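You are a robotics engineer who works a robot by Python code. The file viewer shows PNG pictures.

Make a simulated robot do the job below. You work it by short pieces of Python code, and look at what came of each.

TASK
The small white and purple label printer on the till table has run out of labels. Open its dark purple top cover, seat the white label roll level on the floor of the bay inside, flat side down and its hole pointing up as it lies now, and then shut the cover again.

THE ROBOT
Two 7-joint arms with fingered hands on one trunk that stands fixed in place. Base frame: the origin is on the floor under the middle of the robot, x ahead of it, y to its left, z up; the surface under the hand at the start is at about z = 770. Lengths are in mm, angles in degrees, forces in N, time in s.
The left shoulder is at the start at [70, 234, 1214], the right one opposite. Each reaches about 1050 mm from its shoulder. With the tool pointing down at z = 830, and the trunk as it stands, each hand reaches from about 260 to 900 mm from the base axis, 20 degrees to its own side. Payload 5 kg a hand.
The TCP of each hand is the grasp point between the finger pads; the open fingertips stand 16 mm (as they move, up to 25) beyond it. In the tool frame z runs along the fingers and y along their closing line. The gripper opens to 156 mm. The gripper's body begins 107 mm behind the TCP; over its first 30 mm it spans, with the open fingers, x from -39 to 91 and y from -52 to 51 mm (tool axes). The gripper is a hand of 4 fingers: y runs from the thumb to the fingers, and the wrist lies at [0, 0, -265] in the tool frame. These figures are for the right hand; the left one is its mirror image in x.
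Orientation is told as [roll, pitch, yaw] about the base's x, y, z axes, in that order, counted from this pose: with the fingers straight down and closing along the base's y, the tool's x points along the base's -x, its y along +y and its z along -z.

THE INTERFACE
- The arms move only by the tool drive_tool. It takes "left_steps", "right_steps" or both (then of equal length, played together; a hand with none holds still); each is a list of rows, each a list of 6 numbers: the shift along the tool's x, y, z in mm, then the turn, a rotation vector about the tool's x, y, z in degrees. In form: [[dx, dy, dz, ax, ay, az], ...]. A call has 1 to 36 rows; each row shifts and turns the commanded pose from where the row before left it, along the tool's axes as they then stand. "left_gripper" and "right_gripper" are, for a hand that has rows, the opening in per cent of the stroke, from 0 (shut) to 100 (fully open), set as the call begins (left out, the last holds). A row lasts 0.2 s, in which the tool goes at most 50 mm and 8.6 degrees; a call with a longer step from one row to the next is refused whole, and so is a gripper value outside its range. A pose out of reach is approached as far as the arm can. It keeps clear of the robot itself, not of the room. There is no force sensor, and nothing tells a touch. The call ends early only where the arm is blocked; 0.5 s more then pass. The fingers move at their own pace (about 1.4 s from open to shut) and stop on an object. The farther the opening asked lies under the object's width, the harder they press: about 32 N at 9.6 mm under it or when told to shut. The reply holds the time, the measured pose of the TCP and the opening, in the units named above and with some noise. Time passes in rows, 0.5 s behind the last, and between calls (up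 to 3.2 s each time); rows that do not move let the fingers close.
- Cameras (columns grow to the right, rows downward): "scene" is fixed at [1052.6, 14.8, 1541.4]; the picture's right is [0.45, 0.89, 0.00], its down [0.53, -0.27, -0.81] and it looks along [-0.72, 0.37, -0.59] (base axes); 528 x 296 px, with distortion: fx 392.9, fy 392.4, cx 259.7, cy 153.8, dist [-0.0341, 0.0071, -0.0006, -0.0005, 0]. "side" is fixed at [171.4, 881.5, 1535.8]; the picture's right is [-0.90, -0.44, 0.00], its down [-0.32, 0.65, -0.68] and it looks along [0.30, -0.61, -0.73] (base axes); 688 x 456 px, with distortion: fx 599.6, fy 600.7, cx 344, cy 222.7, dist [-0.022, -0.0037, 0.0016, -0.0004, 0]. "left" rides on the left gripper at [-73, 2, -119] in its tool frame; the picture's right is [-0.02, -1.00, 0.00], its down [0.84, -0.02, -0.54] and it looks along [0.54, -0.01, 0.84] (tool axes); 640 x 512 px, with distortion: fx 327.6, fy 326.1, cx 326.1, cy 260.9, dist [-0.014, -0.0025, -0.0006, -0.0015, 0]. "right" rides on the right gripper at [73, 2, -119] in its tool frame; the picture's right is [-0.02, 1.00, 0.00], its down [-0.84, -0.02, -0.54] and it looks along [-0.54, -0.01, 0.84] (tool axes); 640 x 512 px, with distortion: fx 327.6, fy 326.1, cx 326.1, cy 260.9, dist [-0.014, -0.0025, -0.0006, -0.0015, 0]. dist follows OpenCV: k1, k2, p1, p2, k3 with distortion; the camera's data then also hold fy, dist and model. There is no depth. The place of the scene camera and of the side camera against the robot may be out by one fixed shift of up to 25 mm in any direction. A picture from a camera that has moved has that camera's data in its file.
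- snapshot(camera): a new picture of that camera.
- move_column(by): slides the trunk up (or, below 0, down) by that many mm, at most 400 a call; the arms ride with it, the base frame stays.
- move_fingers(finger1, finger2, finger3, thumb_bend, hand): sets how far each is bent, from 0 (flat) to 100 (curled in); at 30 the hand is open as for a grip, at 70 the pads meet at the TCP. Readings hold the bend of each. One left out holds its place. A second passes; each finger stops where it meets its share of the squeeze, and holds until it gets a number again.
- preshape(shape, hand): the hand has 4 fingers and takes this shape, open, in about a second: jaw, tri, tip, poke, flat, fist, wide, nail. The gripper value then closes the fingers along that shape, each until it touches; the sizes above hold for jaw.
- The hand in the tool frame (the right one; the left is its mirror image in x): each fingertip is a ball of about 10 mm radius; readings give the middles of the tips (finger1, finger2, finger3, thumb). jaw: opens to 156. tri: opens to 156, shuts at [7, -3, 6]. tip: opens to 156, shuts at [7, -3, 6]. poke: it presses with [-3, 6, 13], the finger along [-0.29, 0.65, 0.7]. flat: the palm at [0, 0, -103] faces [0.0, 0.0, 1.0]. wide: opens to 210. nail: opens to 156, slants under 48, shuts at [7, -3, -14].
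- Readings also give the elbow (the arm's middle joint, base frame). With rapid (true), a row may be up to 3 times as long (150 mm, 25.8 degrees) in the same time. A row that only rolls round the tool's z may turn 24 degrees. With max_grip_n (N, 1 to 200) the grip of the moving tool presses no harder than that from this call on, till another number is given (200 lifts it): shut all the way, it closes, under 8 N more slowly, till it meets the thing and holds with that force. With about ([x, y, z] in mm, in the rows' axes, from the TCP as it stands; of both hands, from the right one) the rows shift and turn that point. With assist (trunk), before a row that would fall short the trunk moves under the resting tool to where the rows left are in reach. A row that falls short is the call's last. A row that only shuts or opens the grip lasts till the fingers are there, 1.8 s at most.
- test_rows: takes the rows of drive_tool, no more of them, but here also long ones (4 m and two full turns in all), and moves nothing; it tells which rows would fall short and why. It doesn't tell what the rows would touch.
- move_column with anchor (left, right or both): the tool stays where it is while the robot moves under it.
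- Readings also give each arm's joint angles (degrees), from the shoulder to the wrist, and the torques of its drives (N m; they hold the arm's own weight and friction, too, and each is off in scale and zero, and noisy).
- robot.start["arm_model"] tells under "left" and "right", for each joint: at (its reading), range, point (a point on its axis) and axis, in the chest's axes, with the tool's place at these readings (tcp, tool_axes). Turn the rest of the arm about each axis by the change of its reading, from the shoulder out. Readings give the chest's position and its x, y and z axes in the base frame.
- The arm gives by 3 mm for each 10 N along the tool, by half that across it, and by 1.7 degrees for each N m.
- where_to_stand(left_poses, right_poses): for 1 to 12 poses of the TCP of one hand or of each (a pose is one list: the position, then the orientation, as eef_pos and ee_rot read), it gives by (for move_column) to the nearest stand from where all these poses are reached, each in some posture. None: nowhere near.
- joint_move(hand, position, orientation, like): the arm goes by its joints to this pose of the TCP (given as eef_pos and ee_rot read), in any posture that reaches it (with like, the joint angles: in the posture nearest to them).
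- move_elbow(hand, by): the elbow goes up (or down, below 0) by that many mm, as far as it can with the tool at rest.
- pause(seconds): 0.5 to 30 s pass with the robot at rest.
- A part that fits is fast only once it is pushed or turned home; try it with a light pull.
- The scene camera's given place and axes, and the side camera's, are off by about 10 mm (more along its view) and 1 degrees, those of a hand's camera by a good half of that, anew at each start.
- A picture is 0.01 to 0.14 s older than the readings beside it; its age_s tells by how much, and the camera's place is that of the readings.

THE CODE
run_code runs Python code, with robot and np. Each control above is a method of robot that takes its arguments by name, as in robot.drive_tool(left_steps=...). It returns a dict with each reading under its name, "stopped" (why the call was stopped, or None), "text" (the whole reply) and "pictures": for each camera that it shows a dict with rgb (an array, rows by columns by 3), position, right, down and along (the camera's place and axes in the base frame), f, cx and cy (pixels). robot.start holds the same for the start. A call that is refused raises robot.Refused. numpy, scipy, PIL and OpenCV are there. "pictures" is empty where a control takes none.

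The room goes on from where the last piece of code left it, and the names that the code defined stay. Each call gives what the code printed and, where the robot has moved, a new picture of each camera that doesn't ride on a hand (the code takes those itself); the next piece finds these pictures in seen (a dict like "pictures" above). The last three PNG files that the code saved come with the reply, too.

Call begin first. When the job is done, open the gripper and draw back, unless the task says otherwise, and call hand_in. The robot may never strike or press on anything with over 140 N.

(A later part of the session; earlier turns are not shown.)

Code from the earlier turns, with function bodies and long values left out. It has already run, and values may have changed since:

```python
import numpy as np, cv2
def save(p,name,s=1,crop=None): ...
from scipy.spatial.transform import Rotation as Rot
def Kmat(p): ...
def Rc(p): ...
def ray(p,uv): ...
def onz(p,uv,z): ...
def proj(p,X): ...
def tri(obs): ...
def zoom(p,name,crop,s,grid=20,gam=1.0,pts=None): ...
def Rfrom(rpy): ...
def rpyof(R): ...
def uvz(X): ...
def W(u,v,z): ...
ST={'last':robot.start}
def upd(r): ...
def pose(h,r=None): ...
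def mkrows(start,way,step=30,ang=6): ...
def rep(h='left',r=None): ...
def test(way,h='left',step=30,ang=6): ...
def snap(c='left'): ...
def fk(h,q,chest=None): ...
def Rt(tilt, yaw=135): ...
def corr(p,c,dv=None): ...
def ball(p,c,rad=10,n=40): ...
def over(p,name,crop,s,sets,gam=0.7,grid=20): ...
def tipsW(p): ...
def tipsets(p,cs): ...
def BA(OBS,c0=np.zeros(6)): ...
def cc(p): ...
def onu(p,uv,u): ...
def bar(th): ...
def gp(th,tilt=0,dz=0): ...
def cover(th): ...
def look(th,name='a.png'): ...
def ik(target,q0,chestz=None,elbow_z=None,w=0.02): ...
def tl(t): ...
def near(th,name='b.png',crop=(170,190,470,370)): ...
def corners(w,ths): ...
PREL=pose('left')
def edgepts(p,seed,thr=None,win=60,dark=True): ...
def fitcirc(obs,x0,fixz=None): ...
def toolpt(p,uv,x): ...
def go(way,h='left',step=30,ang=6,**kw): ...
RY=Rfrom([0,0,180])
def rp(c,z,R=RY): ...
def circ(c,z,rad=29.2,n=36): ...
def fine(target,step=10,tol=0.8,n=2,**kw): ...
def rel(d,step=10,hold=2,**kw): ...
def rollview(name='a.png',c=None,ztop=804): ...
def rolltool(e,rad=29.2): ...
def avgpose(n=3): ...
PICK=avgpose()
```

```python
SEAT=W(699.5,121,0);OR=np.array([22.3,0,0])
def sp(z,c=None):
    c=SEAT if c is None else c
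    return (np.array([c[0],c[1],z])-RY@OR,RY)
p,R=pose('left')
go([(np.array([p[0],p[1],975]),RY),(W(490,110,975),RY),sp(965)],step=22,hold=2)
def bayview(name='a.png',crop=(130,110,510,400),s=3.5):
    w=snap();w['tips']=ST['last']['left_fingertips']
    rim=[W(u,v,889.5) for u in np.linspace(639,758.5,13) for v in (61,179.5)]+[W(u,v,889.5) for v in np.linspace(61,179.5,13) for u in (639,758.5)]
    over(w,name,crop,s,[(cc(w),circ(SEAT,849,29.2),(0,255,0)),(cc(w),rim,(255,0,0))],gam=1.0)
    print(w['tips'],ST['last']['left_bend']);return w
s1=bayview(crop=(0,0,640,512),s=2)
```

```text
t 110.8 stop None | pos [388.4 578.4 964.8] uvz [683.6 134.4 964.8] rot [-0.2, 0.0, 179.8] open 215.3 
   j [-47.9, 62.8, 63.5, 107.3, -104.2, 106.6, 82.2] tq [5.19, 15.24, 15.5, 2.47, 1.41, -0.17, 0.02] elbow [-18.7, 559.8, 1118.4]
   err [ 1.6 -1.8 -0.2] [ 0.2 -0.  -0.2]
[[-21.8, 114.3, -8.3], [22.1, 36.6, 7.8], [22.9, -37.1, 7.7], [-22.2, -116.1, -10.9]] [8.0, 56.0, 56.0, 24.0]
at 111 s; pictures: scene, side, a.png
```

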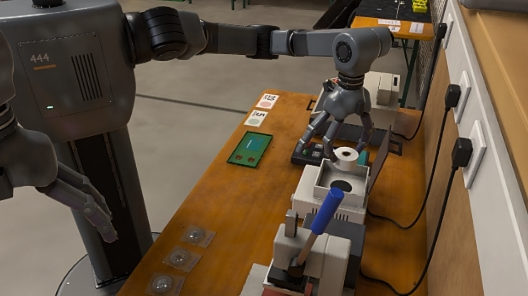

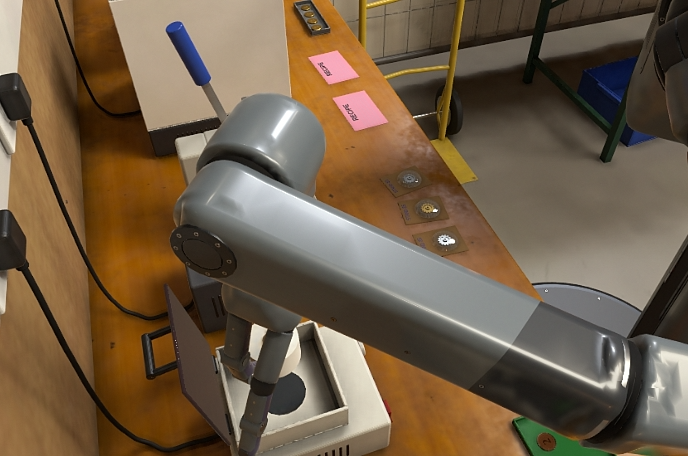

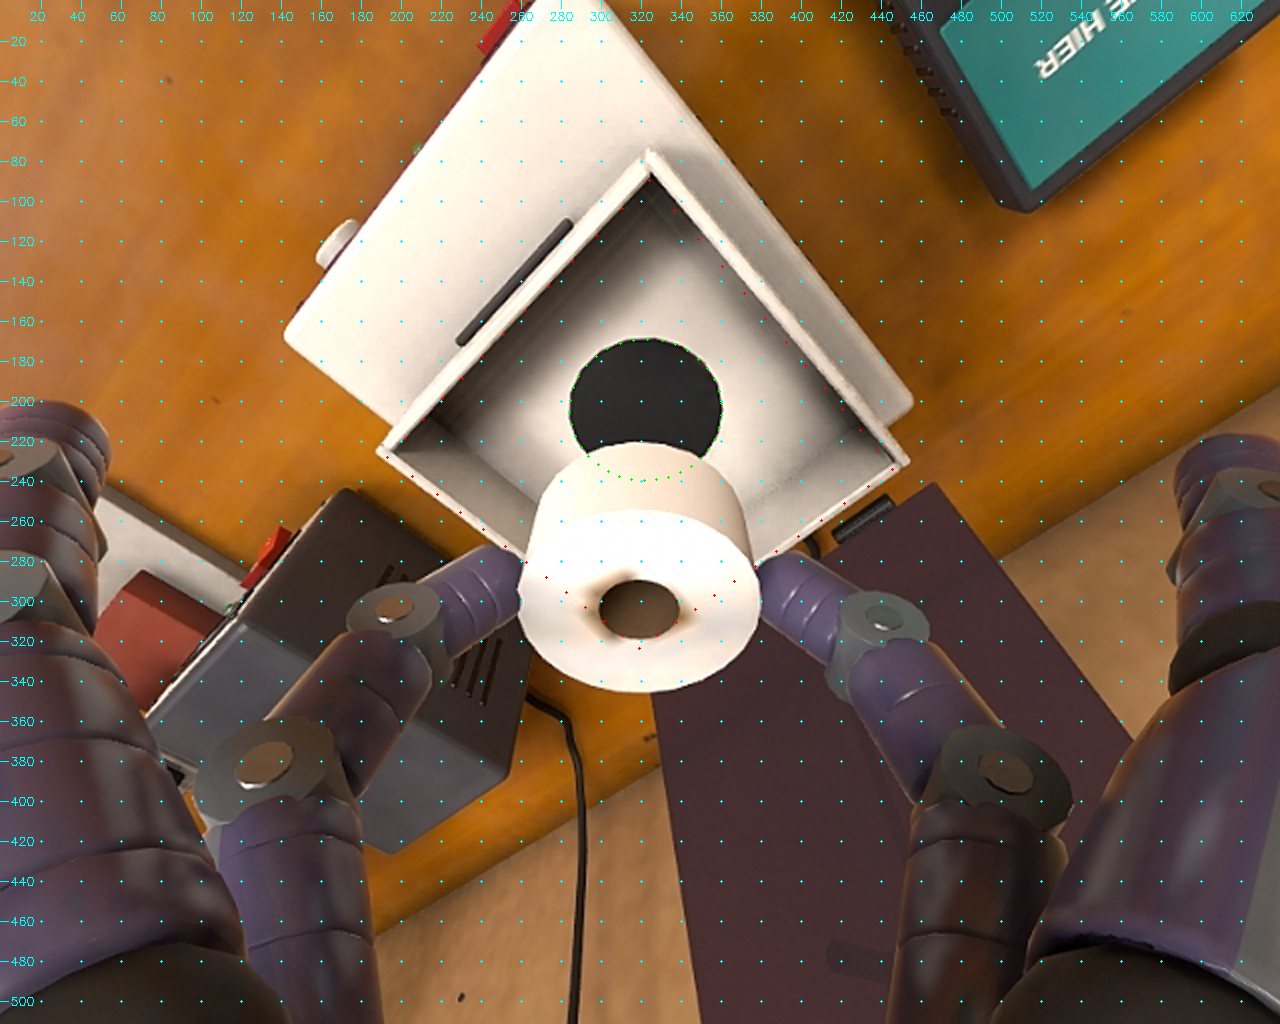

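```python
r=upd(robot.move_elbow(hand='left',by=150));rep()
go([sp(902)],step=10,hold=2)
s2=bayview()
```

```text
t 112.2 stop None | pos [387.7 578.2 965.9] uvz [683.  134.7 965.9] rot [-0.2, 0.0, 179.8] open 215.3 
   j [-65.7, 65.9, 74.6, 107.1, -97.5, 99.6, 83.6] tq [5.77, 9.76, 16.0, 1.03, 1.56, -0.01, -0.06] elbow [-32.6, 567.2, 1163.6]
t 114.0 stop None | pos [385.4 579.7 901.9] uvz [682.4 137.4 901.9] rot [-0.1, -0.2, -179.7] open 215.3 
   j [-53.6, 61.6, 60.1, 106.9, -105.0, 97.7, 82.3] tq [4.67, 13.45, 15.93, 2.89, 1.52, -0.17, -0.01] elbow [-37.9, 556.9, 1118.6]
   err [-1.4 -0.5 -0.1] [0.1 0.2 0.3]
[[-21.8, 114.3, -8.3], [22.1, 36.6, 7.8], [22.9, -37.1, 7.7], [-22.2, -116.1, -10.9]] [8.0, 56.0, 56.0, 24.0]
at 114 s; pictures: scene, side, a.png
```

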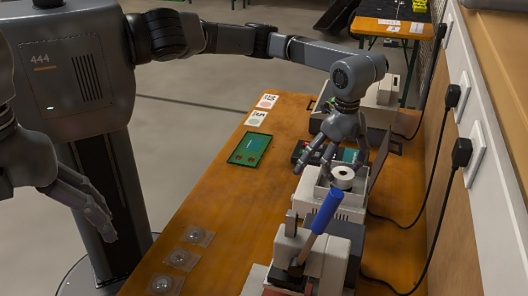

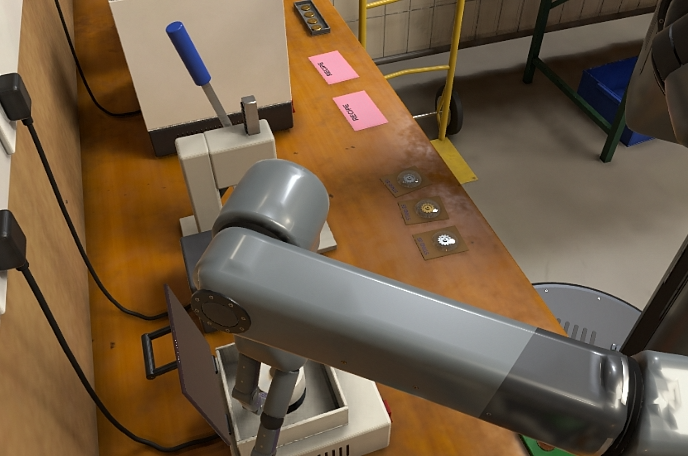

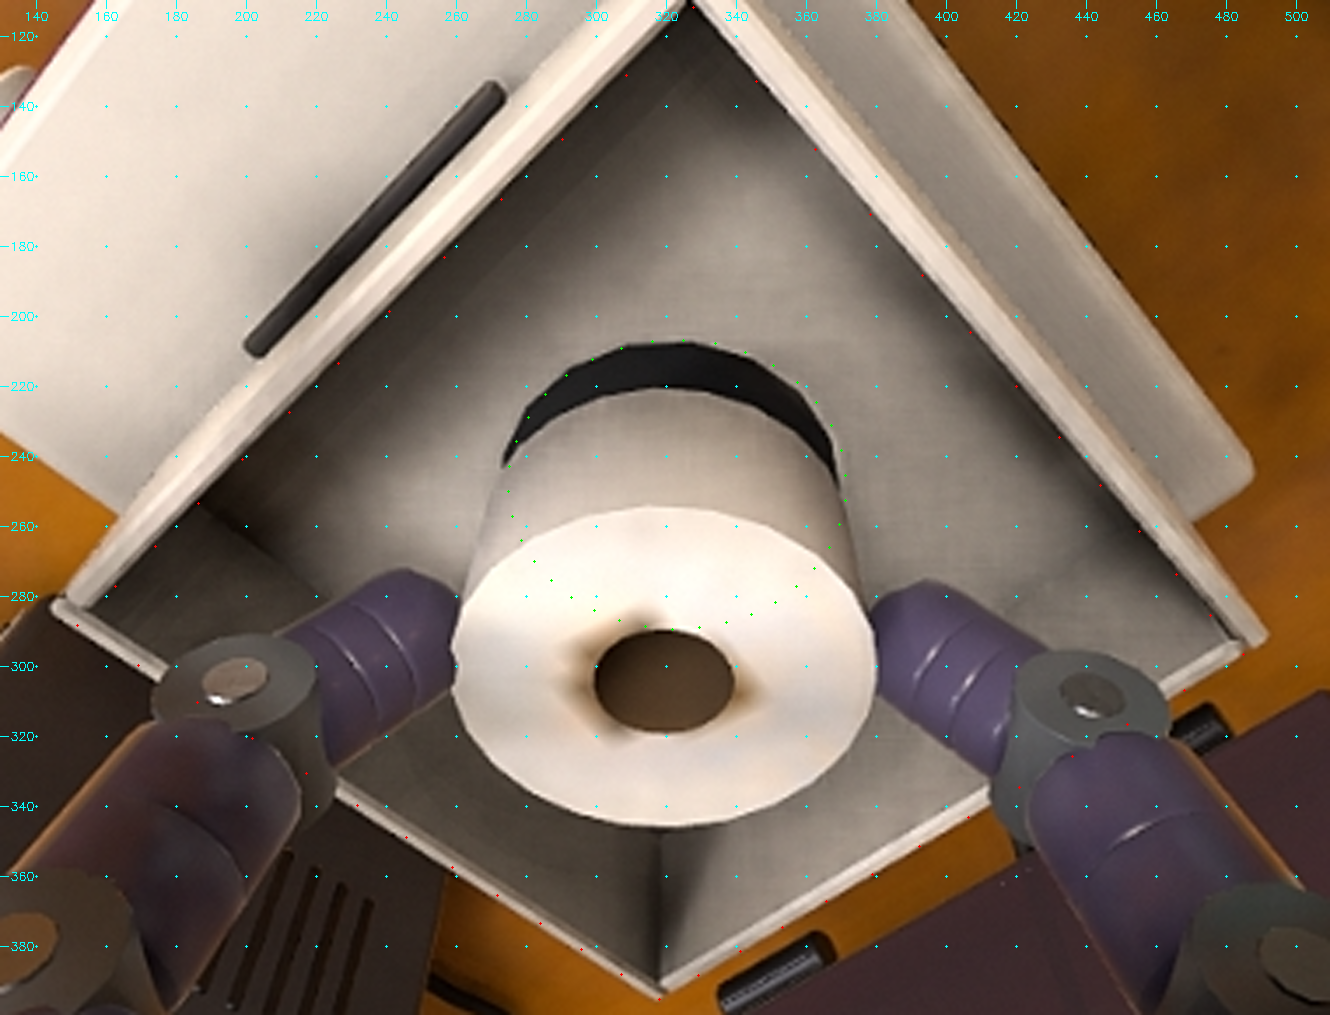

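```python
rel([1.0,0.2,-16],step=5)
s3=bayview(crop=(160,170,490,380),s=4)
```

```text
t 115.3 stop None | pos [389.3 579.8 885.9] uvz [685.3 134.7 885.9] rot [-0.1, -0.2, -179.7] open 215.3 
   j [-50.4, 60.8, 56.7, 106.3, -106.9, 97.5, 81.8] tq [5.26, 14.48, 15.72, 3.22, 1.54, -0.05, -0.03] elbow [-32.8, 553.9, 1107.3]
[[-21.8, 114.3, -8.3], [22.1, 36.6, 7.8], [22.9, -37.1, 7.7], [-22.2, -116.1, -10.9]] [8.0, 56.0, 56.0, 24.0]
at 115 s; pictures: scene, side, a.png
```

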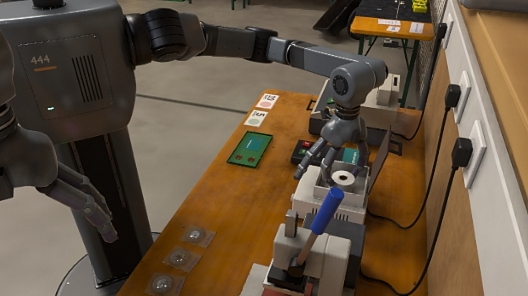

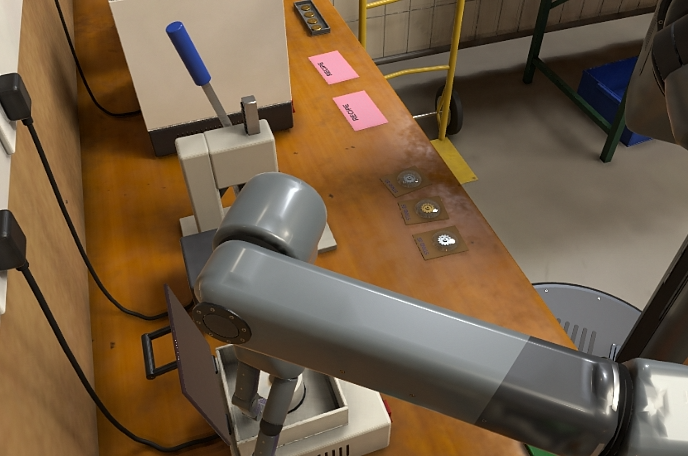

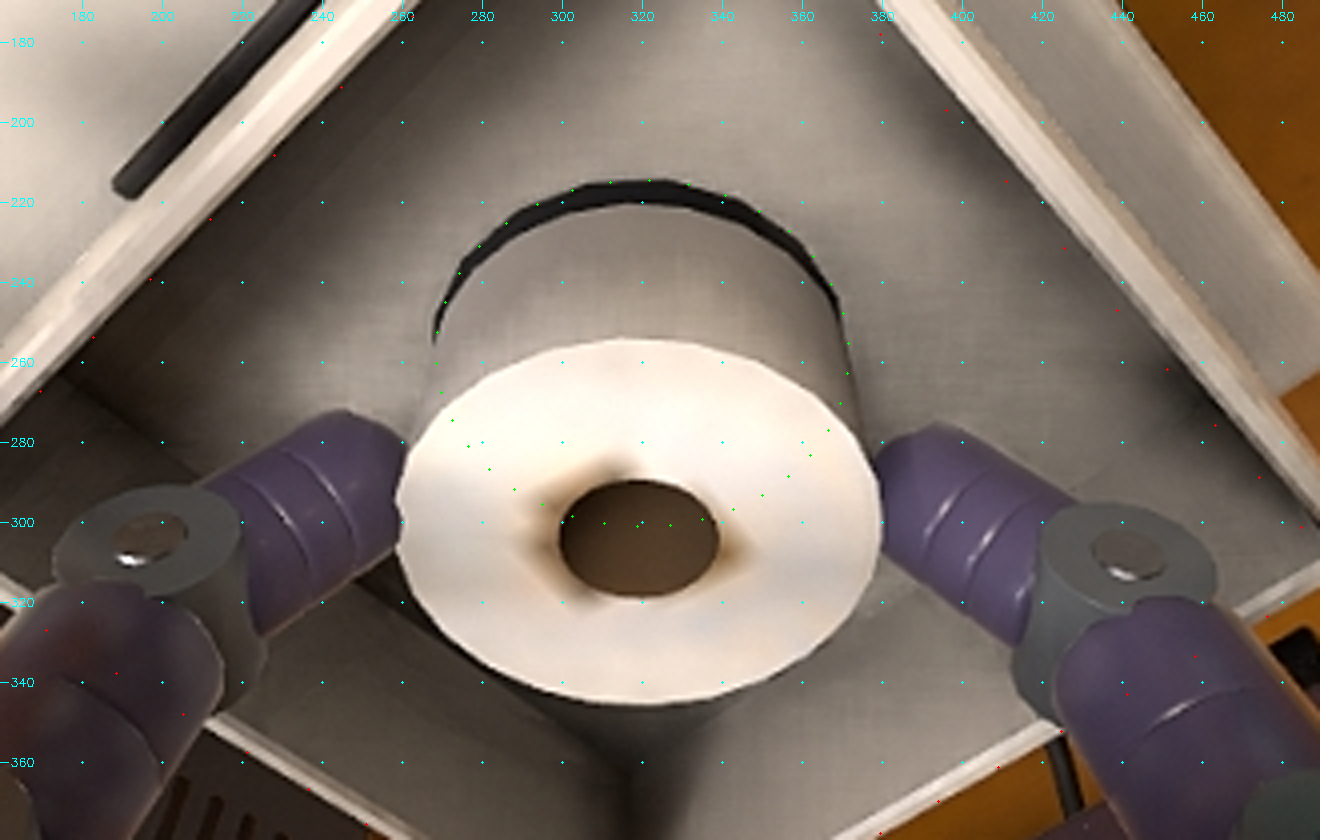

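```python
rel([-1.2,0,-3.5],step=2)
s4=bayview('a.png',crop=(200,190,440,360),s=5)
rel([0,0,-2.5],step=2)
s5=bayview('b.png',crop=(200,190,440,360),s=5)
```

```text
t 116.2 stop None | pos [386.6 579.8 883.6] uvz [683.3 136.6 883.6] rot [-0.1, -0.1, -179.6] open 215.3 
   j [-50.5, 60.4, 56.5, 106.4, -107.2, 97.1, 81.6] tq [4.56, 13.9, 14.54, 3.05, 1.31, -0.19, -0.06] elbow [-33.3, 551.3, 1106.0]
[[-21.8, 114.3, -8.3], [22.1, 36.6, 7.8], [22.9, -37.1, 7.7], [-22.2, -116.1, -10.9]] [8.0, 56.0, 56.0, 24.0]
t 117.1 stop None | pos [386.3 579.3 882.7] uvz [682.8 136.5 882.7] rot [-0.2, 0.1, -179.8] open 215.3 
   j [-50.6, 60.1, 56.5, 106.6, -107.3, 96.9, 81.6] tq [3.29, 13.47, 13.78, 2.8, 1.25, -0.05, -0.03] elbow [-32.8, 551.0, 1104.7]
[[-21.8, 114.3, -8.3], [22.1, 36.6, 7.8], [22.9, -37.1, 7.7], [-22.2, -116.1, -10.9]] [8.0, 56.0, 56.0, 24.0]
at 117 s; pictures: scene, side, a.png, b.png
```

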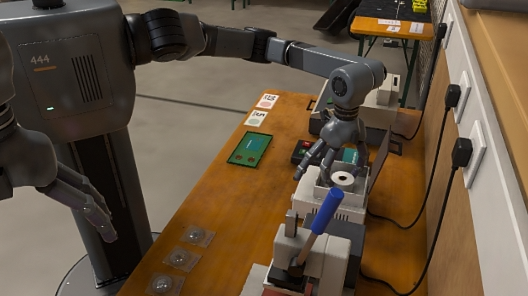

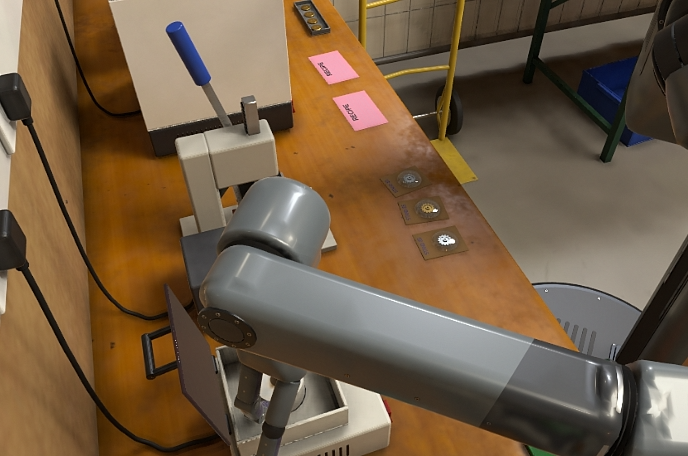

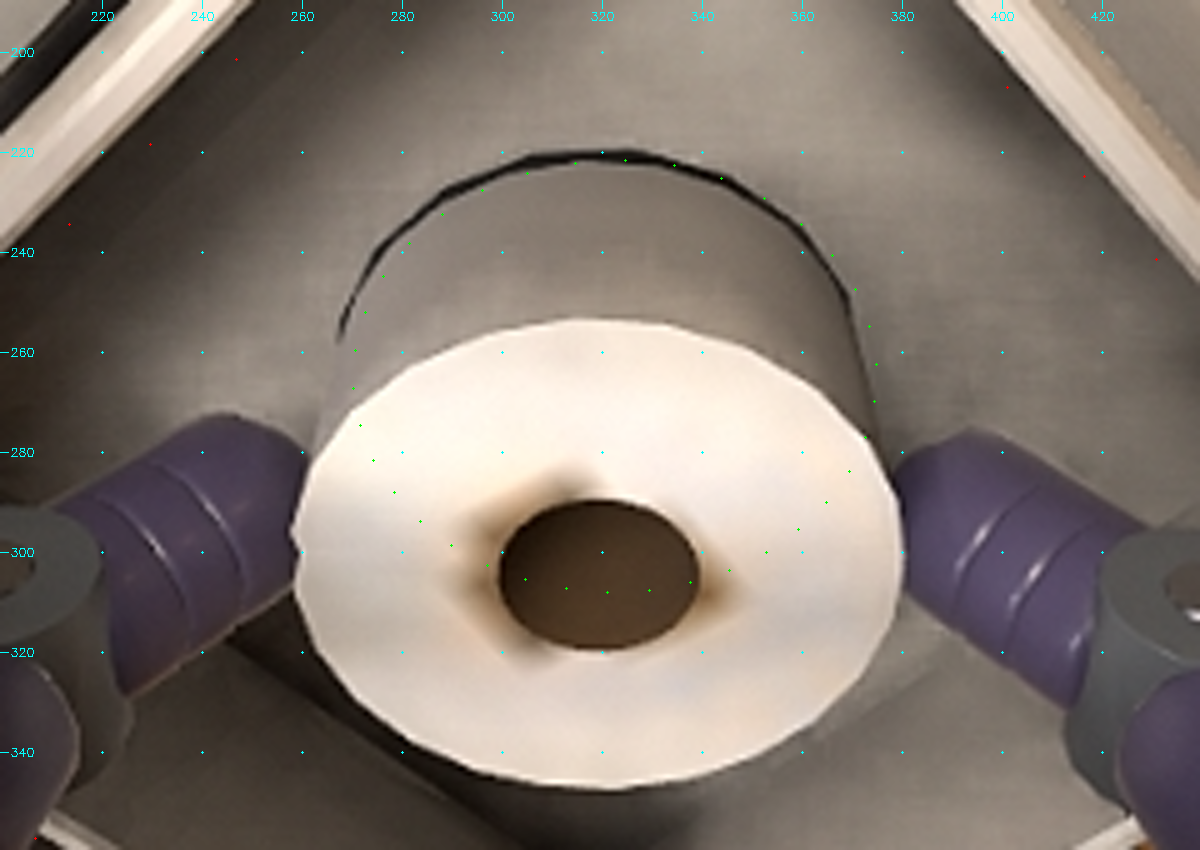

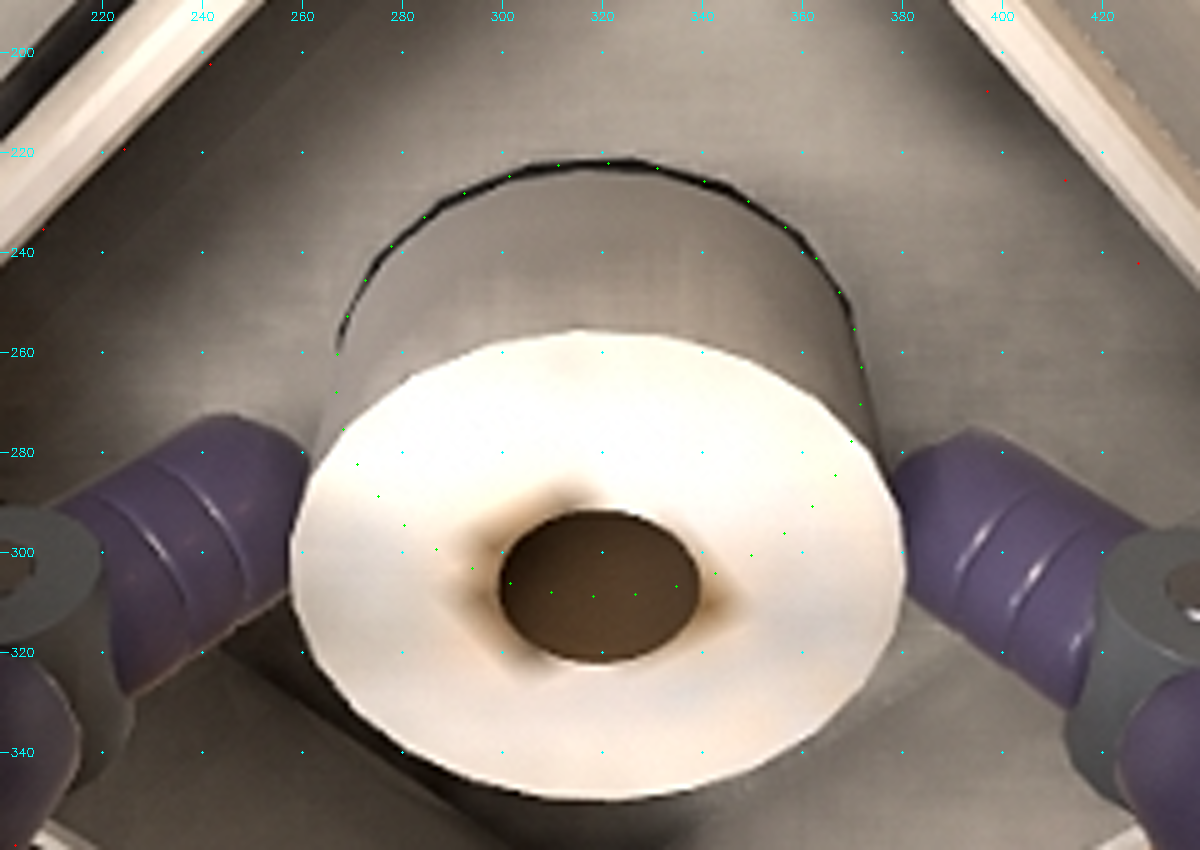

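```python
r=upd(robot.move_fingers(finger2=53,finger3=53,hand='left'));r=upd(robot.pause(seconds=0.6));print(r['left_fingertips'],r['left_bend'])
s6=bayview('a.png',crop=(160,170,490,380),s=4)
rel([0,0,35],step=7)
s7=bayview('b.png',crop=(130,110,510,400),s=3.5)
```

```text
[[-21.8, 114.3, -8.3], [21.6, 42.2, 6.4], [21.4, -42.4, 6.2], [-21.8, -117.0, -9.9]] [8.0, 53.0, 53.0, 21.0]
[[-21.8, 114.3, -8.3], [21.6, 42.2, 6.4], [21.4, -42.4, 6.2], [-21.8, -117.0, -9.9]] [8.0, 53.0, 53.0, 21.0]
t 120.9 stop None | pos [385.3 581.6 915. ] uvz [683.7 138.8 915. ] rot [-0.1, -0.1, -179.7] open 215.5 
   j [-49.6, 60.7, 59.7, 107.2, -106.2, 101.3, 81.7] tq [4.75, 15.28, 15.19, 2.61, 1.48, -0.09, -0.04] elbow [-30.8, 554.0, 1107.4]
[[-21.8, 114.3, -8.3], [21.6, 42.2, 6.4], [21.4, -42.4, 6.2], [-21.8, -117.0, -9.9]] [8.0, 53.0, 53.0, 25.0]
at 121 s; pictures: scene, side, a.png, b.png
```

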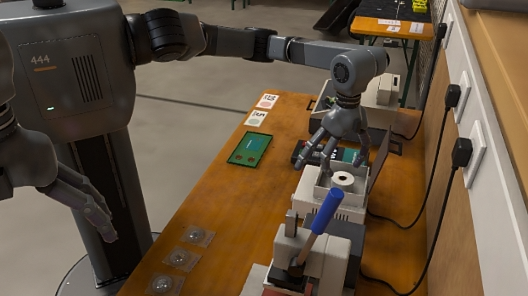

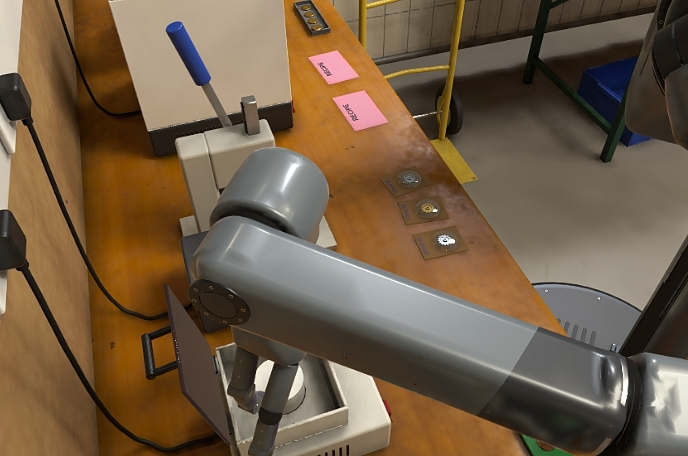

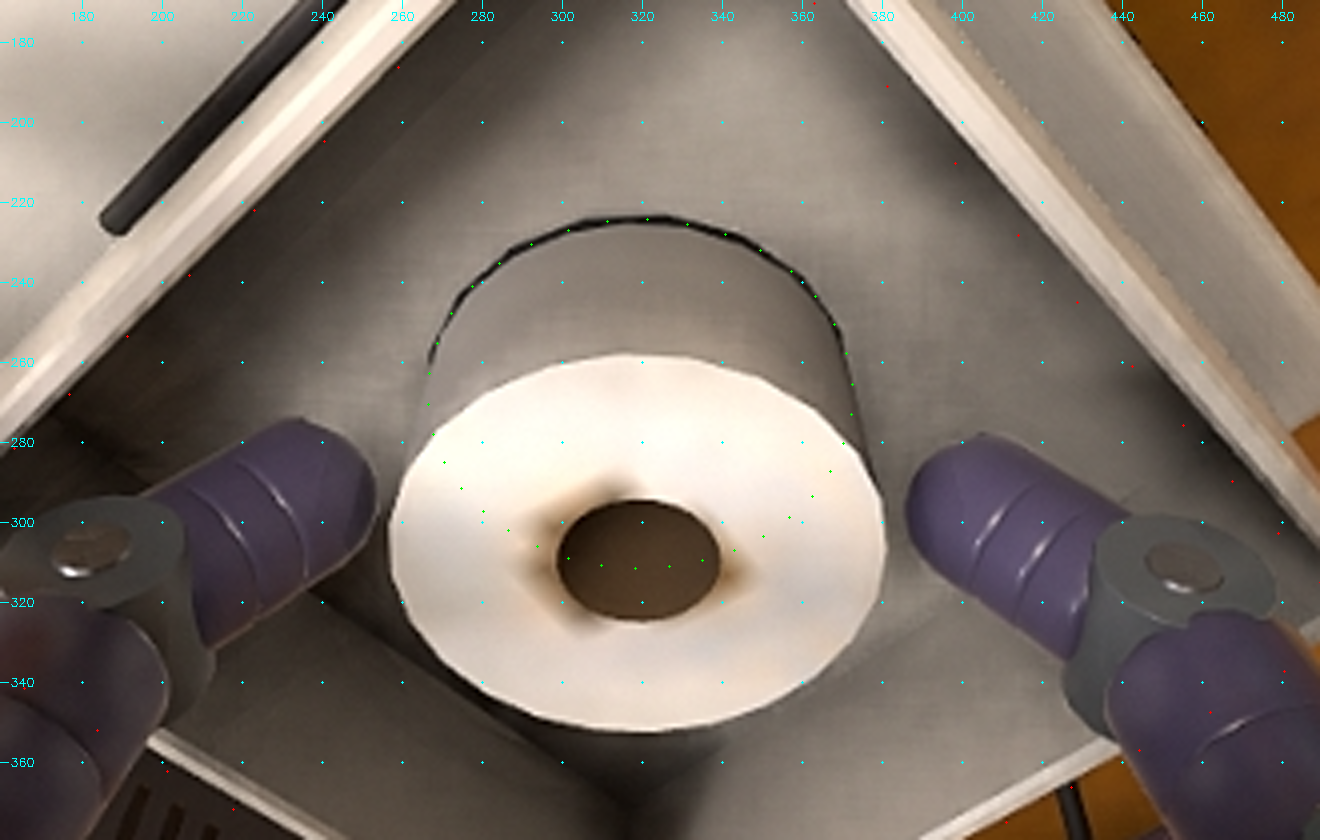

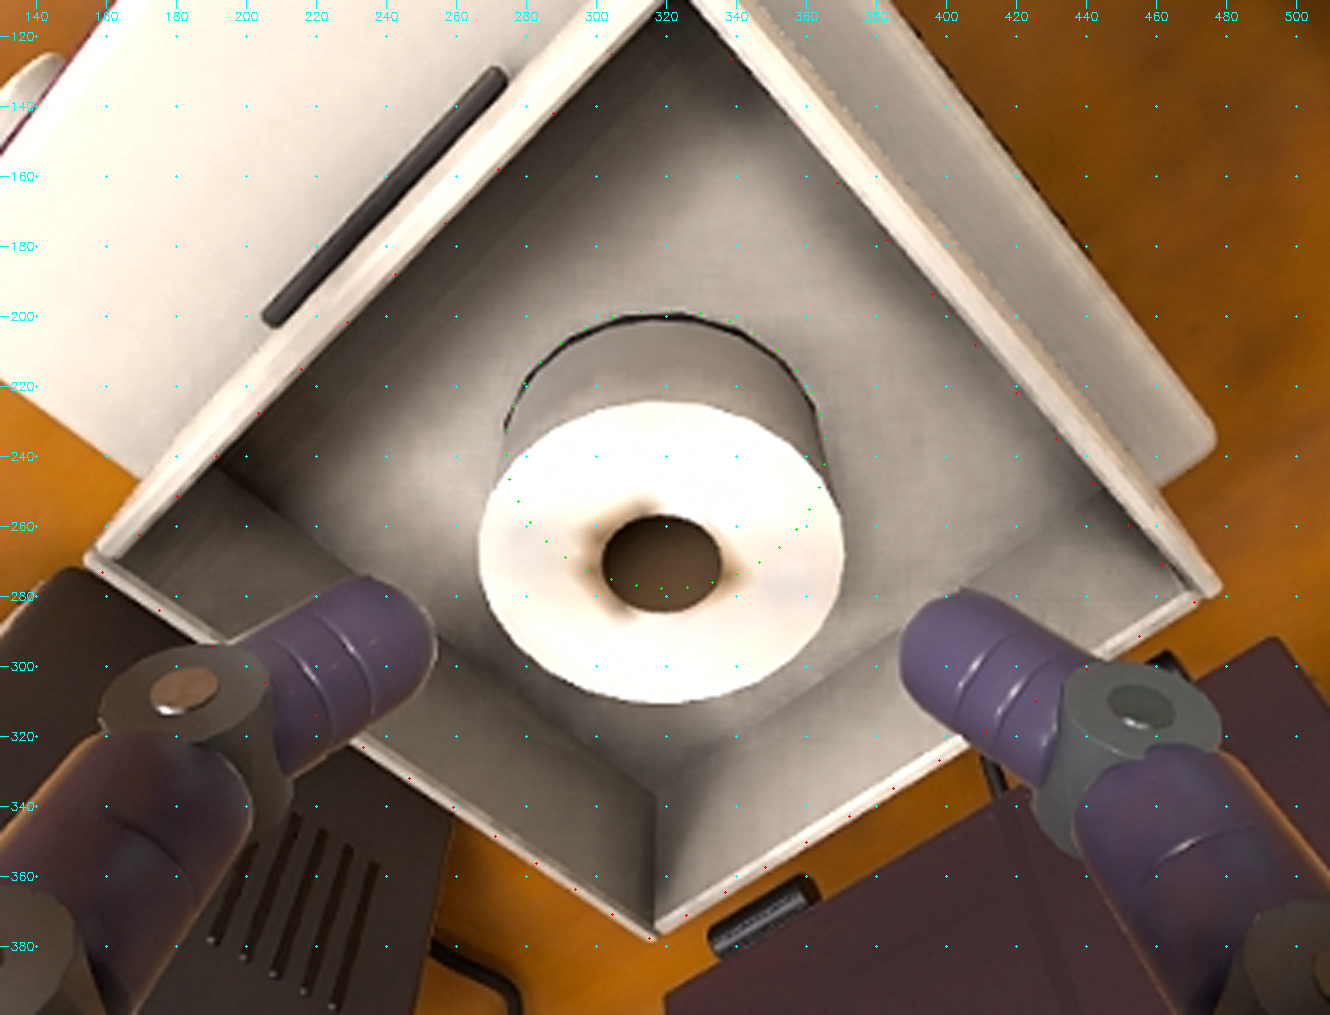

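```python
go([(W(675,137,960),RY),(W(620,125,985),RY),(W(620,121,1000),Rt(0,225))],step=20)
r=upd(robot.move_column(by=128,anchor='left'));rep();print(r['chest position'])
r=upd(robot.move_fingers(finger1=15,finger2=50,finger3=50,thumb_bend=15,hand='left'))
k1=snap();save(k1,'a.png',2)
VC=120.5;B0=np.array([651.0,924.0]);OFF=np.array([21.7,0,10.0])
test([(W(640,121,1080),Rt(0,225)),gp(100,0,70),gp(100,0)]+[gp(t,tl(t)) for t in range(90,-1,-10)],step=45,ang=8.5)
```

```text
t 124.4 stop None | pos [ 353.7  523.7 1000.1] uvz [ 620.4  120.2 1000.1] rot [0.1, -0.2, -135.1] open 216.1 
   j [-48.0, 58.8, 68.9, 118.1, -101.0, 113.5, 133.8] tq [4.01, 14.76, 13.55, 1.28, 1.52, -0.06, -0.06] elbow [-37.9, 549.7, 1103.9]
   err [ 0.9 -0.3  0.1] [-0.2  0.1 -0.1]
t 126.8 stop None | pos [ 353.4  523.4 1000.6] uvz [ 620.   120.2 1000.6] rot [0.1, -0.3, -135.2] open 216.1 
   j [-52.7, 53.4, 56.8, 117.7, -109.4, 98.3, 131.0] tq [3.28, 12.27, 14.45, 3.73, 1.64, 0.0, 0.0] elbow [-66.6, 531.0, 1216.6]
[0.5, 0.3, 1342.7]
21 every row is in reach
left fingertips at the last pose, as now bent (base frame): [[420.0, 441.0, 909.0], [408.0, 511.0, 928.0], [340.0, 578.0, 928.0], [267.0, 592.0, 910.0]]
at 128 s; pictures: scene, side, a.png
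```

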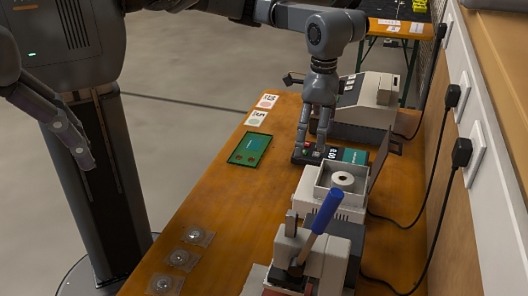

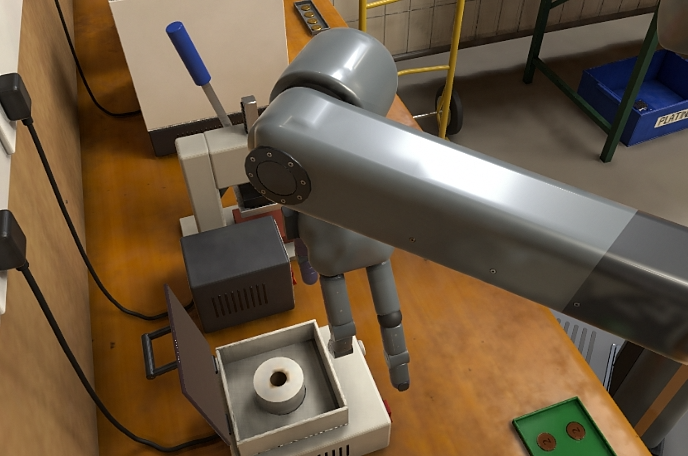

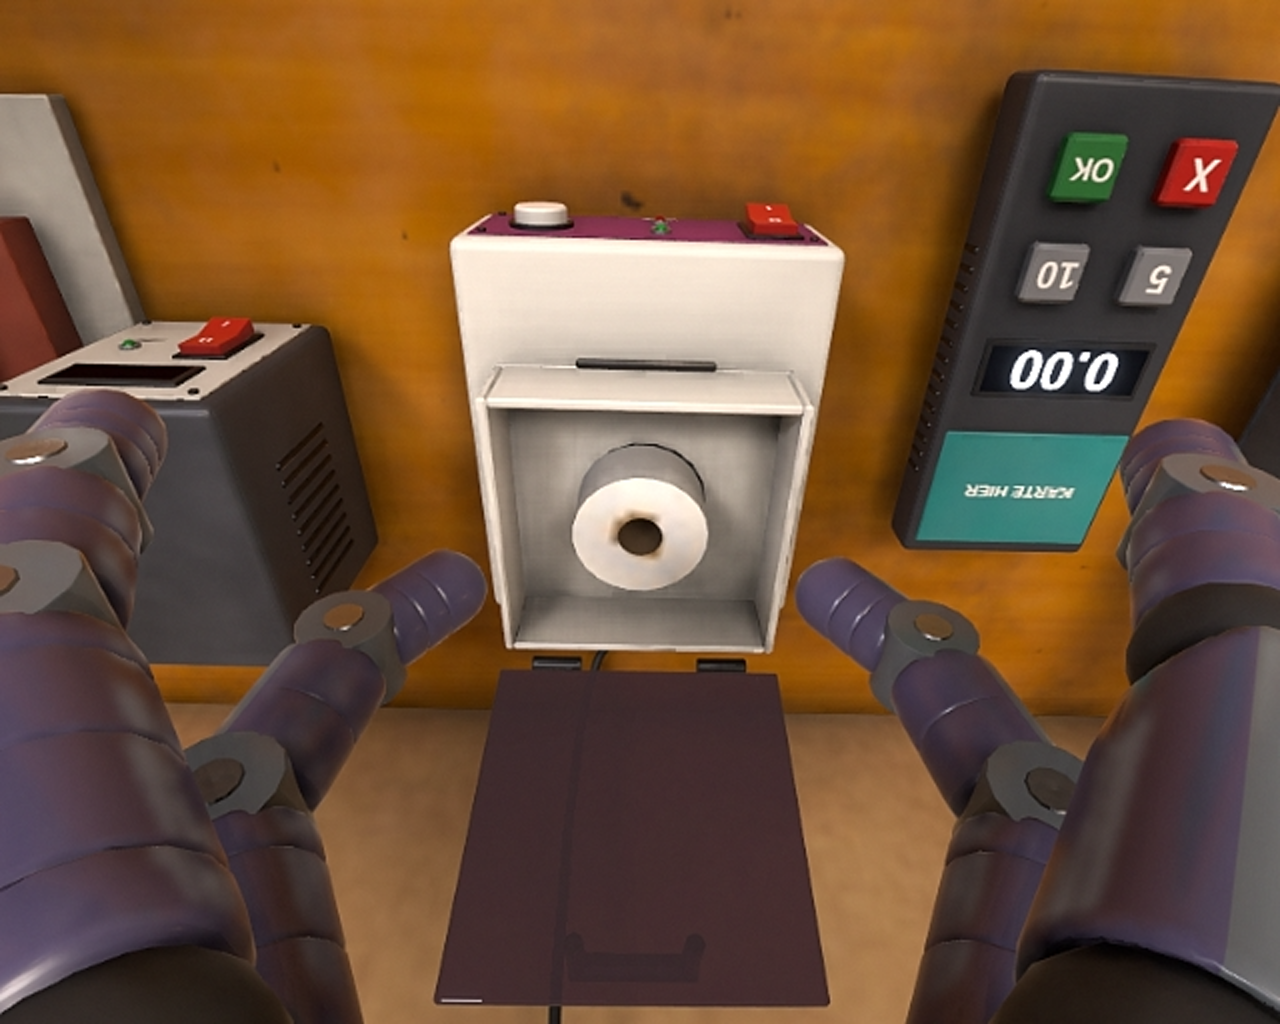

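```python
go([(W(640,121,1080),Rt(0,225)),gp(100.5,0,70)],step=22,hold=1)
k2=near(100,'a.png',crop=(150,90,490,350))
go([gp(100.5,0,0)],step=10,hold=2,max_grip_n=32)
k3=near(100,'b.png',crop=(140,110,500,350));corners(k3,(98,100,102));print(PREL[0])
```

```text
t 131.2 stop None | pos [ 475.9  651.1 1081.4] uvz [ 796.9  123.9 1081.4] rot [0.1, -0.1, -134.6] open 200.5 
   j [-43.8, 80.2, 51.3, 83.7, -97.7, 96.1, 121.5] tq [10.83, 18.39, 16.37, 1.22, 1.46, -0.18, 0.02] elbow [62.6, 583.4, 1304.5]
   err [-3.8  1.  -0.8] [-0.1 -0.   0.4]
[[-22.2, 105.6, -2.6], [22.1, 48.0, 6.1], [22.1, -47.9, 5.9], [-22.1, -109.8, -5.0]] [15.0, 50.0, 50.0, 25.0]
tips [array([ 819.3,   76. , 1075.3]), array([ 818.7,  171.9, 1075.4])] bar [ 821.4   96.4 1002.1]
t 133.1 stop None | pos [ 482.7  649.6 1012.2] uvz [ 800.7  118.  1012.2] rot [0.2, 0.0, -135.1] open 198.3 
   j [-45.5, 81.2, 43.3, 82.3, -95.7, 86.6, 121.1] tq [11.22, 18.67, 16.13, 0.48, 1.63, -0.16, -0.09] elbow [64.0, 584.7, 1304.9]
   err [ 3.  -0.5 -0. ] [-0.1 -0.1 -0.1]
[[-22.2, 105.6, -2.6], [22.1, 48.0, 6.1], [22.1, -47.9, 5.9], [-22.3, -106.8, -4.5]] [15.0, 50.0, 50.0, 29.0]
tips [array([ 822.7,   70. , 1006.3]), array([ 822.8,  165.9, 1006.1])] bar [ 821.4   96.4 1002.1]
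98 [[151.6, 256.4], [498.5, 265.0], [273.8, 286.6], [375.9, 287.8]]
100 [[155.6, 265.7], [493.8, 273.8], [274.7, 290.6], [374.5, 291.8]]
102 [[159.6, 274.1], [489.2, 281.8], [275.5, 294.2], [373.2, 295.3]]
[ 482.   650.6 1011. ]
at 133 s; pictures: scene, side, a.png, b.png
```

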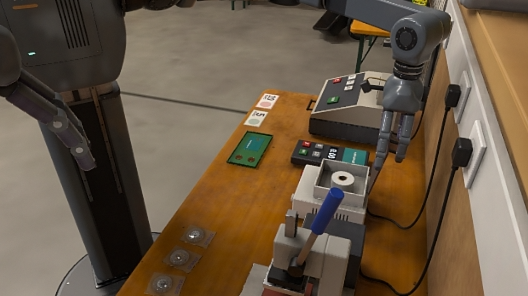

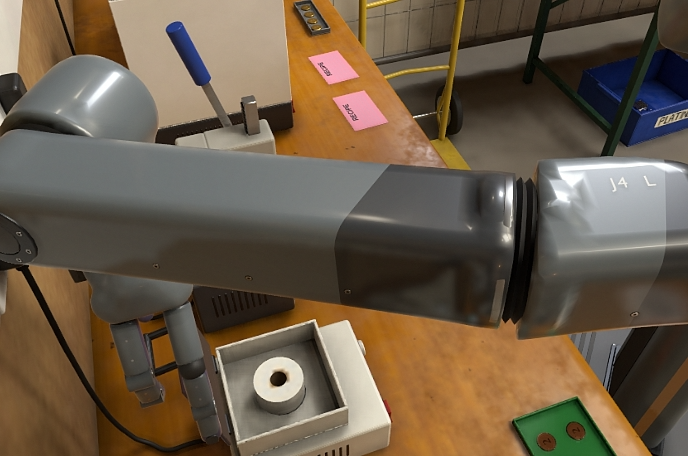

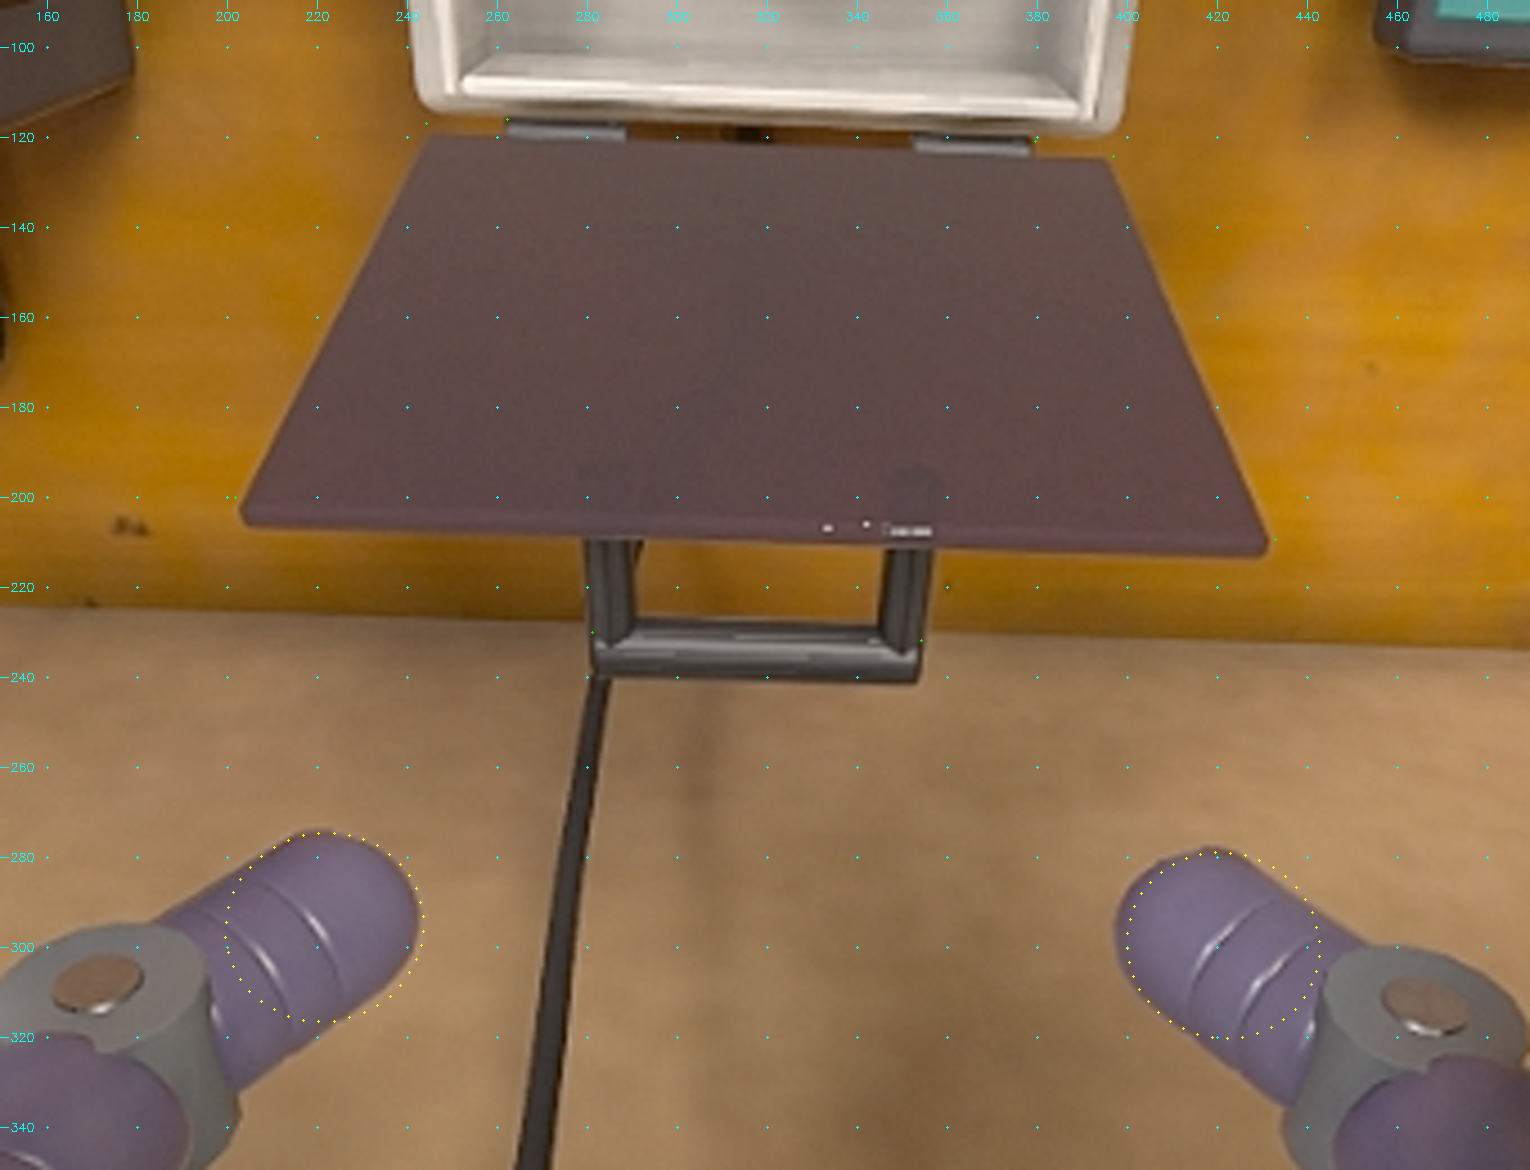

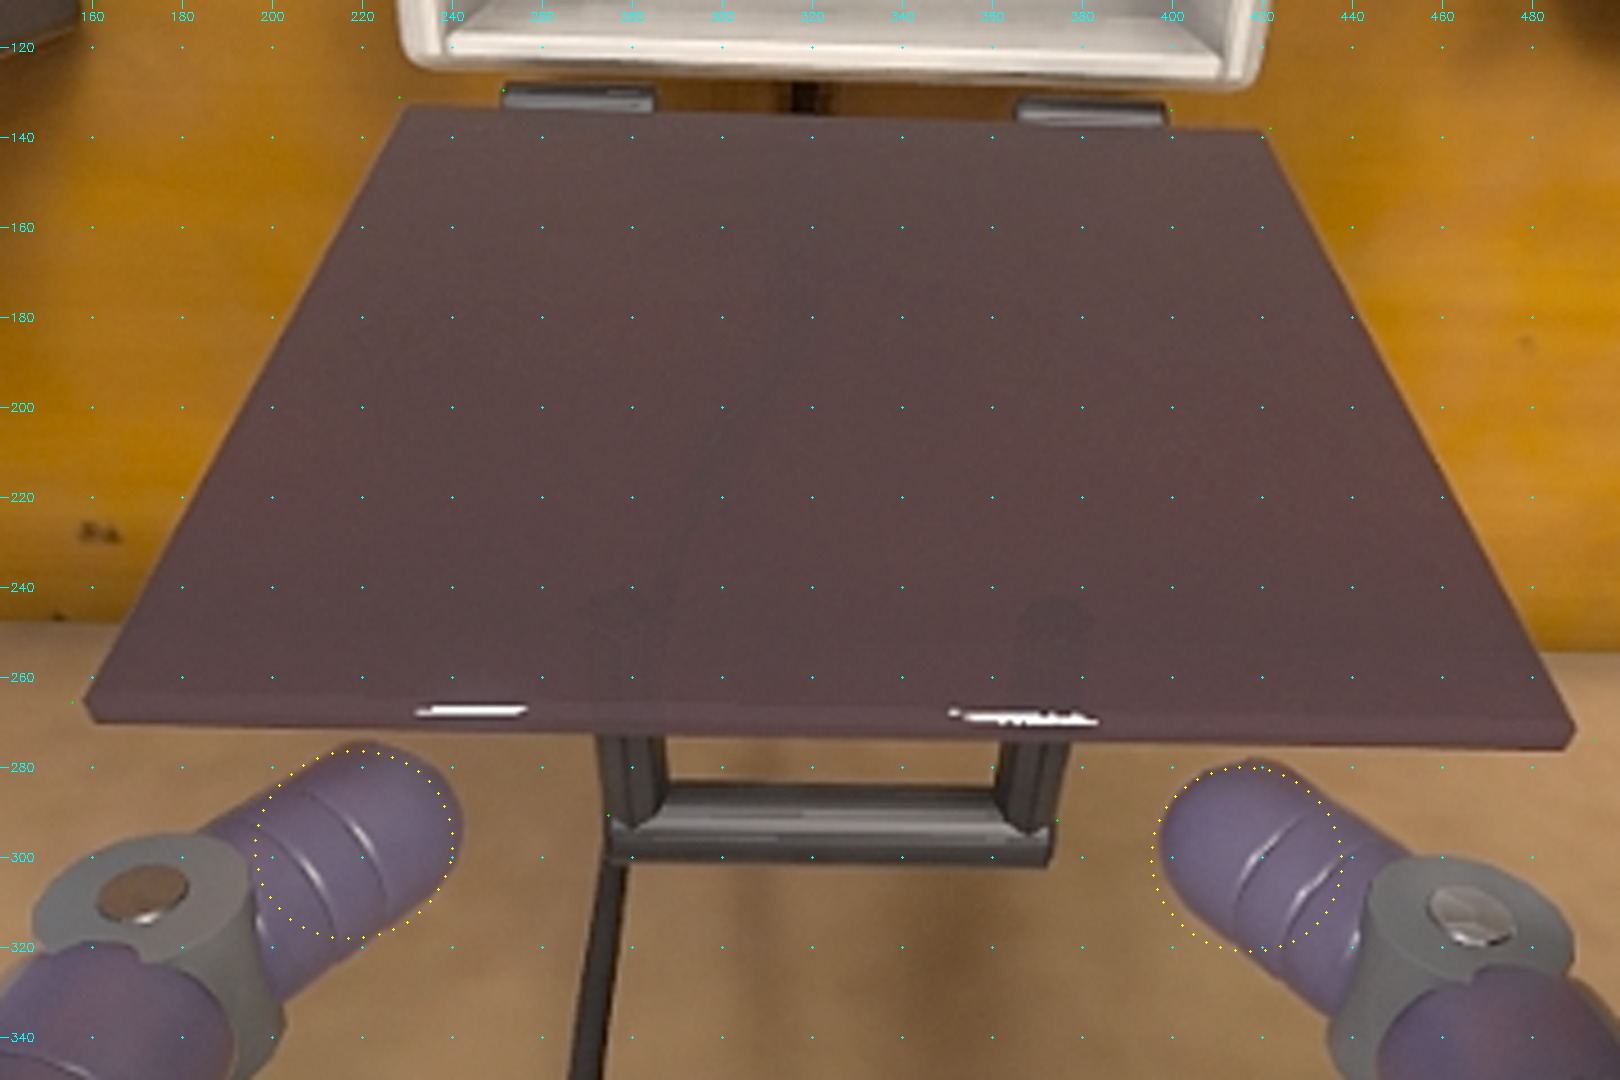

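```python
rel(W(1.0,2.0,-2.0))
k4=near(100,'a.png',crop=(190,240,450,340))
r=upd(robot.move_fingers(finger2=68,finger3=68,hand='left'));r=upd(robot.pause(seconds=0.7));rep()
k5=near(100,'b.png',crop=(190,240,450,340))
```

```text
t 133.7 stop None | pos [ 482.   652.4 1010.2] uvz [ 802.1  120.5 1010.2] rot [0.2, 0.0, -135.1] open 198.3 
   j [-45.5, 81.3, 43.0, 81.8, -95.5, 86.3, 120.8] tq [10.66, 17.92, 16.39, 0.78, 1.48, -0.06, 0.02] elbow [69.0, 583.9, 1305.6]
[[-22.2, 105.6, -2.6], [22.1, 48.0, 6.1], [22.1, -47.9, 5.9], [-22.3, -106.8, -4.5]] [15.0, 50.0, 50.0, 29.0]
tips [array([ 824.2,   72.4, 1004.3]), array([ 824.3,  168.3, 1004.1])] bar [ 821.4   96.4 1002.1]
t 135.7 stop None | pos [ 481.9  652.5 1011.5] uvz [ 802.1  120.6 1011.5] rot [0.2, 0.1, -135.1] open 200.8 
   j [-45.5, 81.3, 43.1, 82.0, -95.7, 86.4, 120.9] tq [9.78, 17.64, 15.1, 0.76, 1.53, -0.03, -0.06] elbow [69.0, 583.9, 1305.6]
[[-22.2, 105.6, -2.6], [22.1, 32.8, 10.1], [22.2, -34.7, 9.5], [-21.2, -110.0, -4.2]] [15.0, 58.0, 57.0, 24.0]
tips [array([ 824.2,   87.8, 1001.6]), array([ 824.4,  155.3, 1001.9])] bar [ 821.4   96.4 1002.1]
at 136 s; pictures: scene, side, a.png, b.png
```

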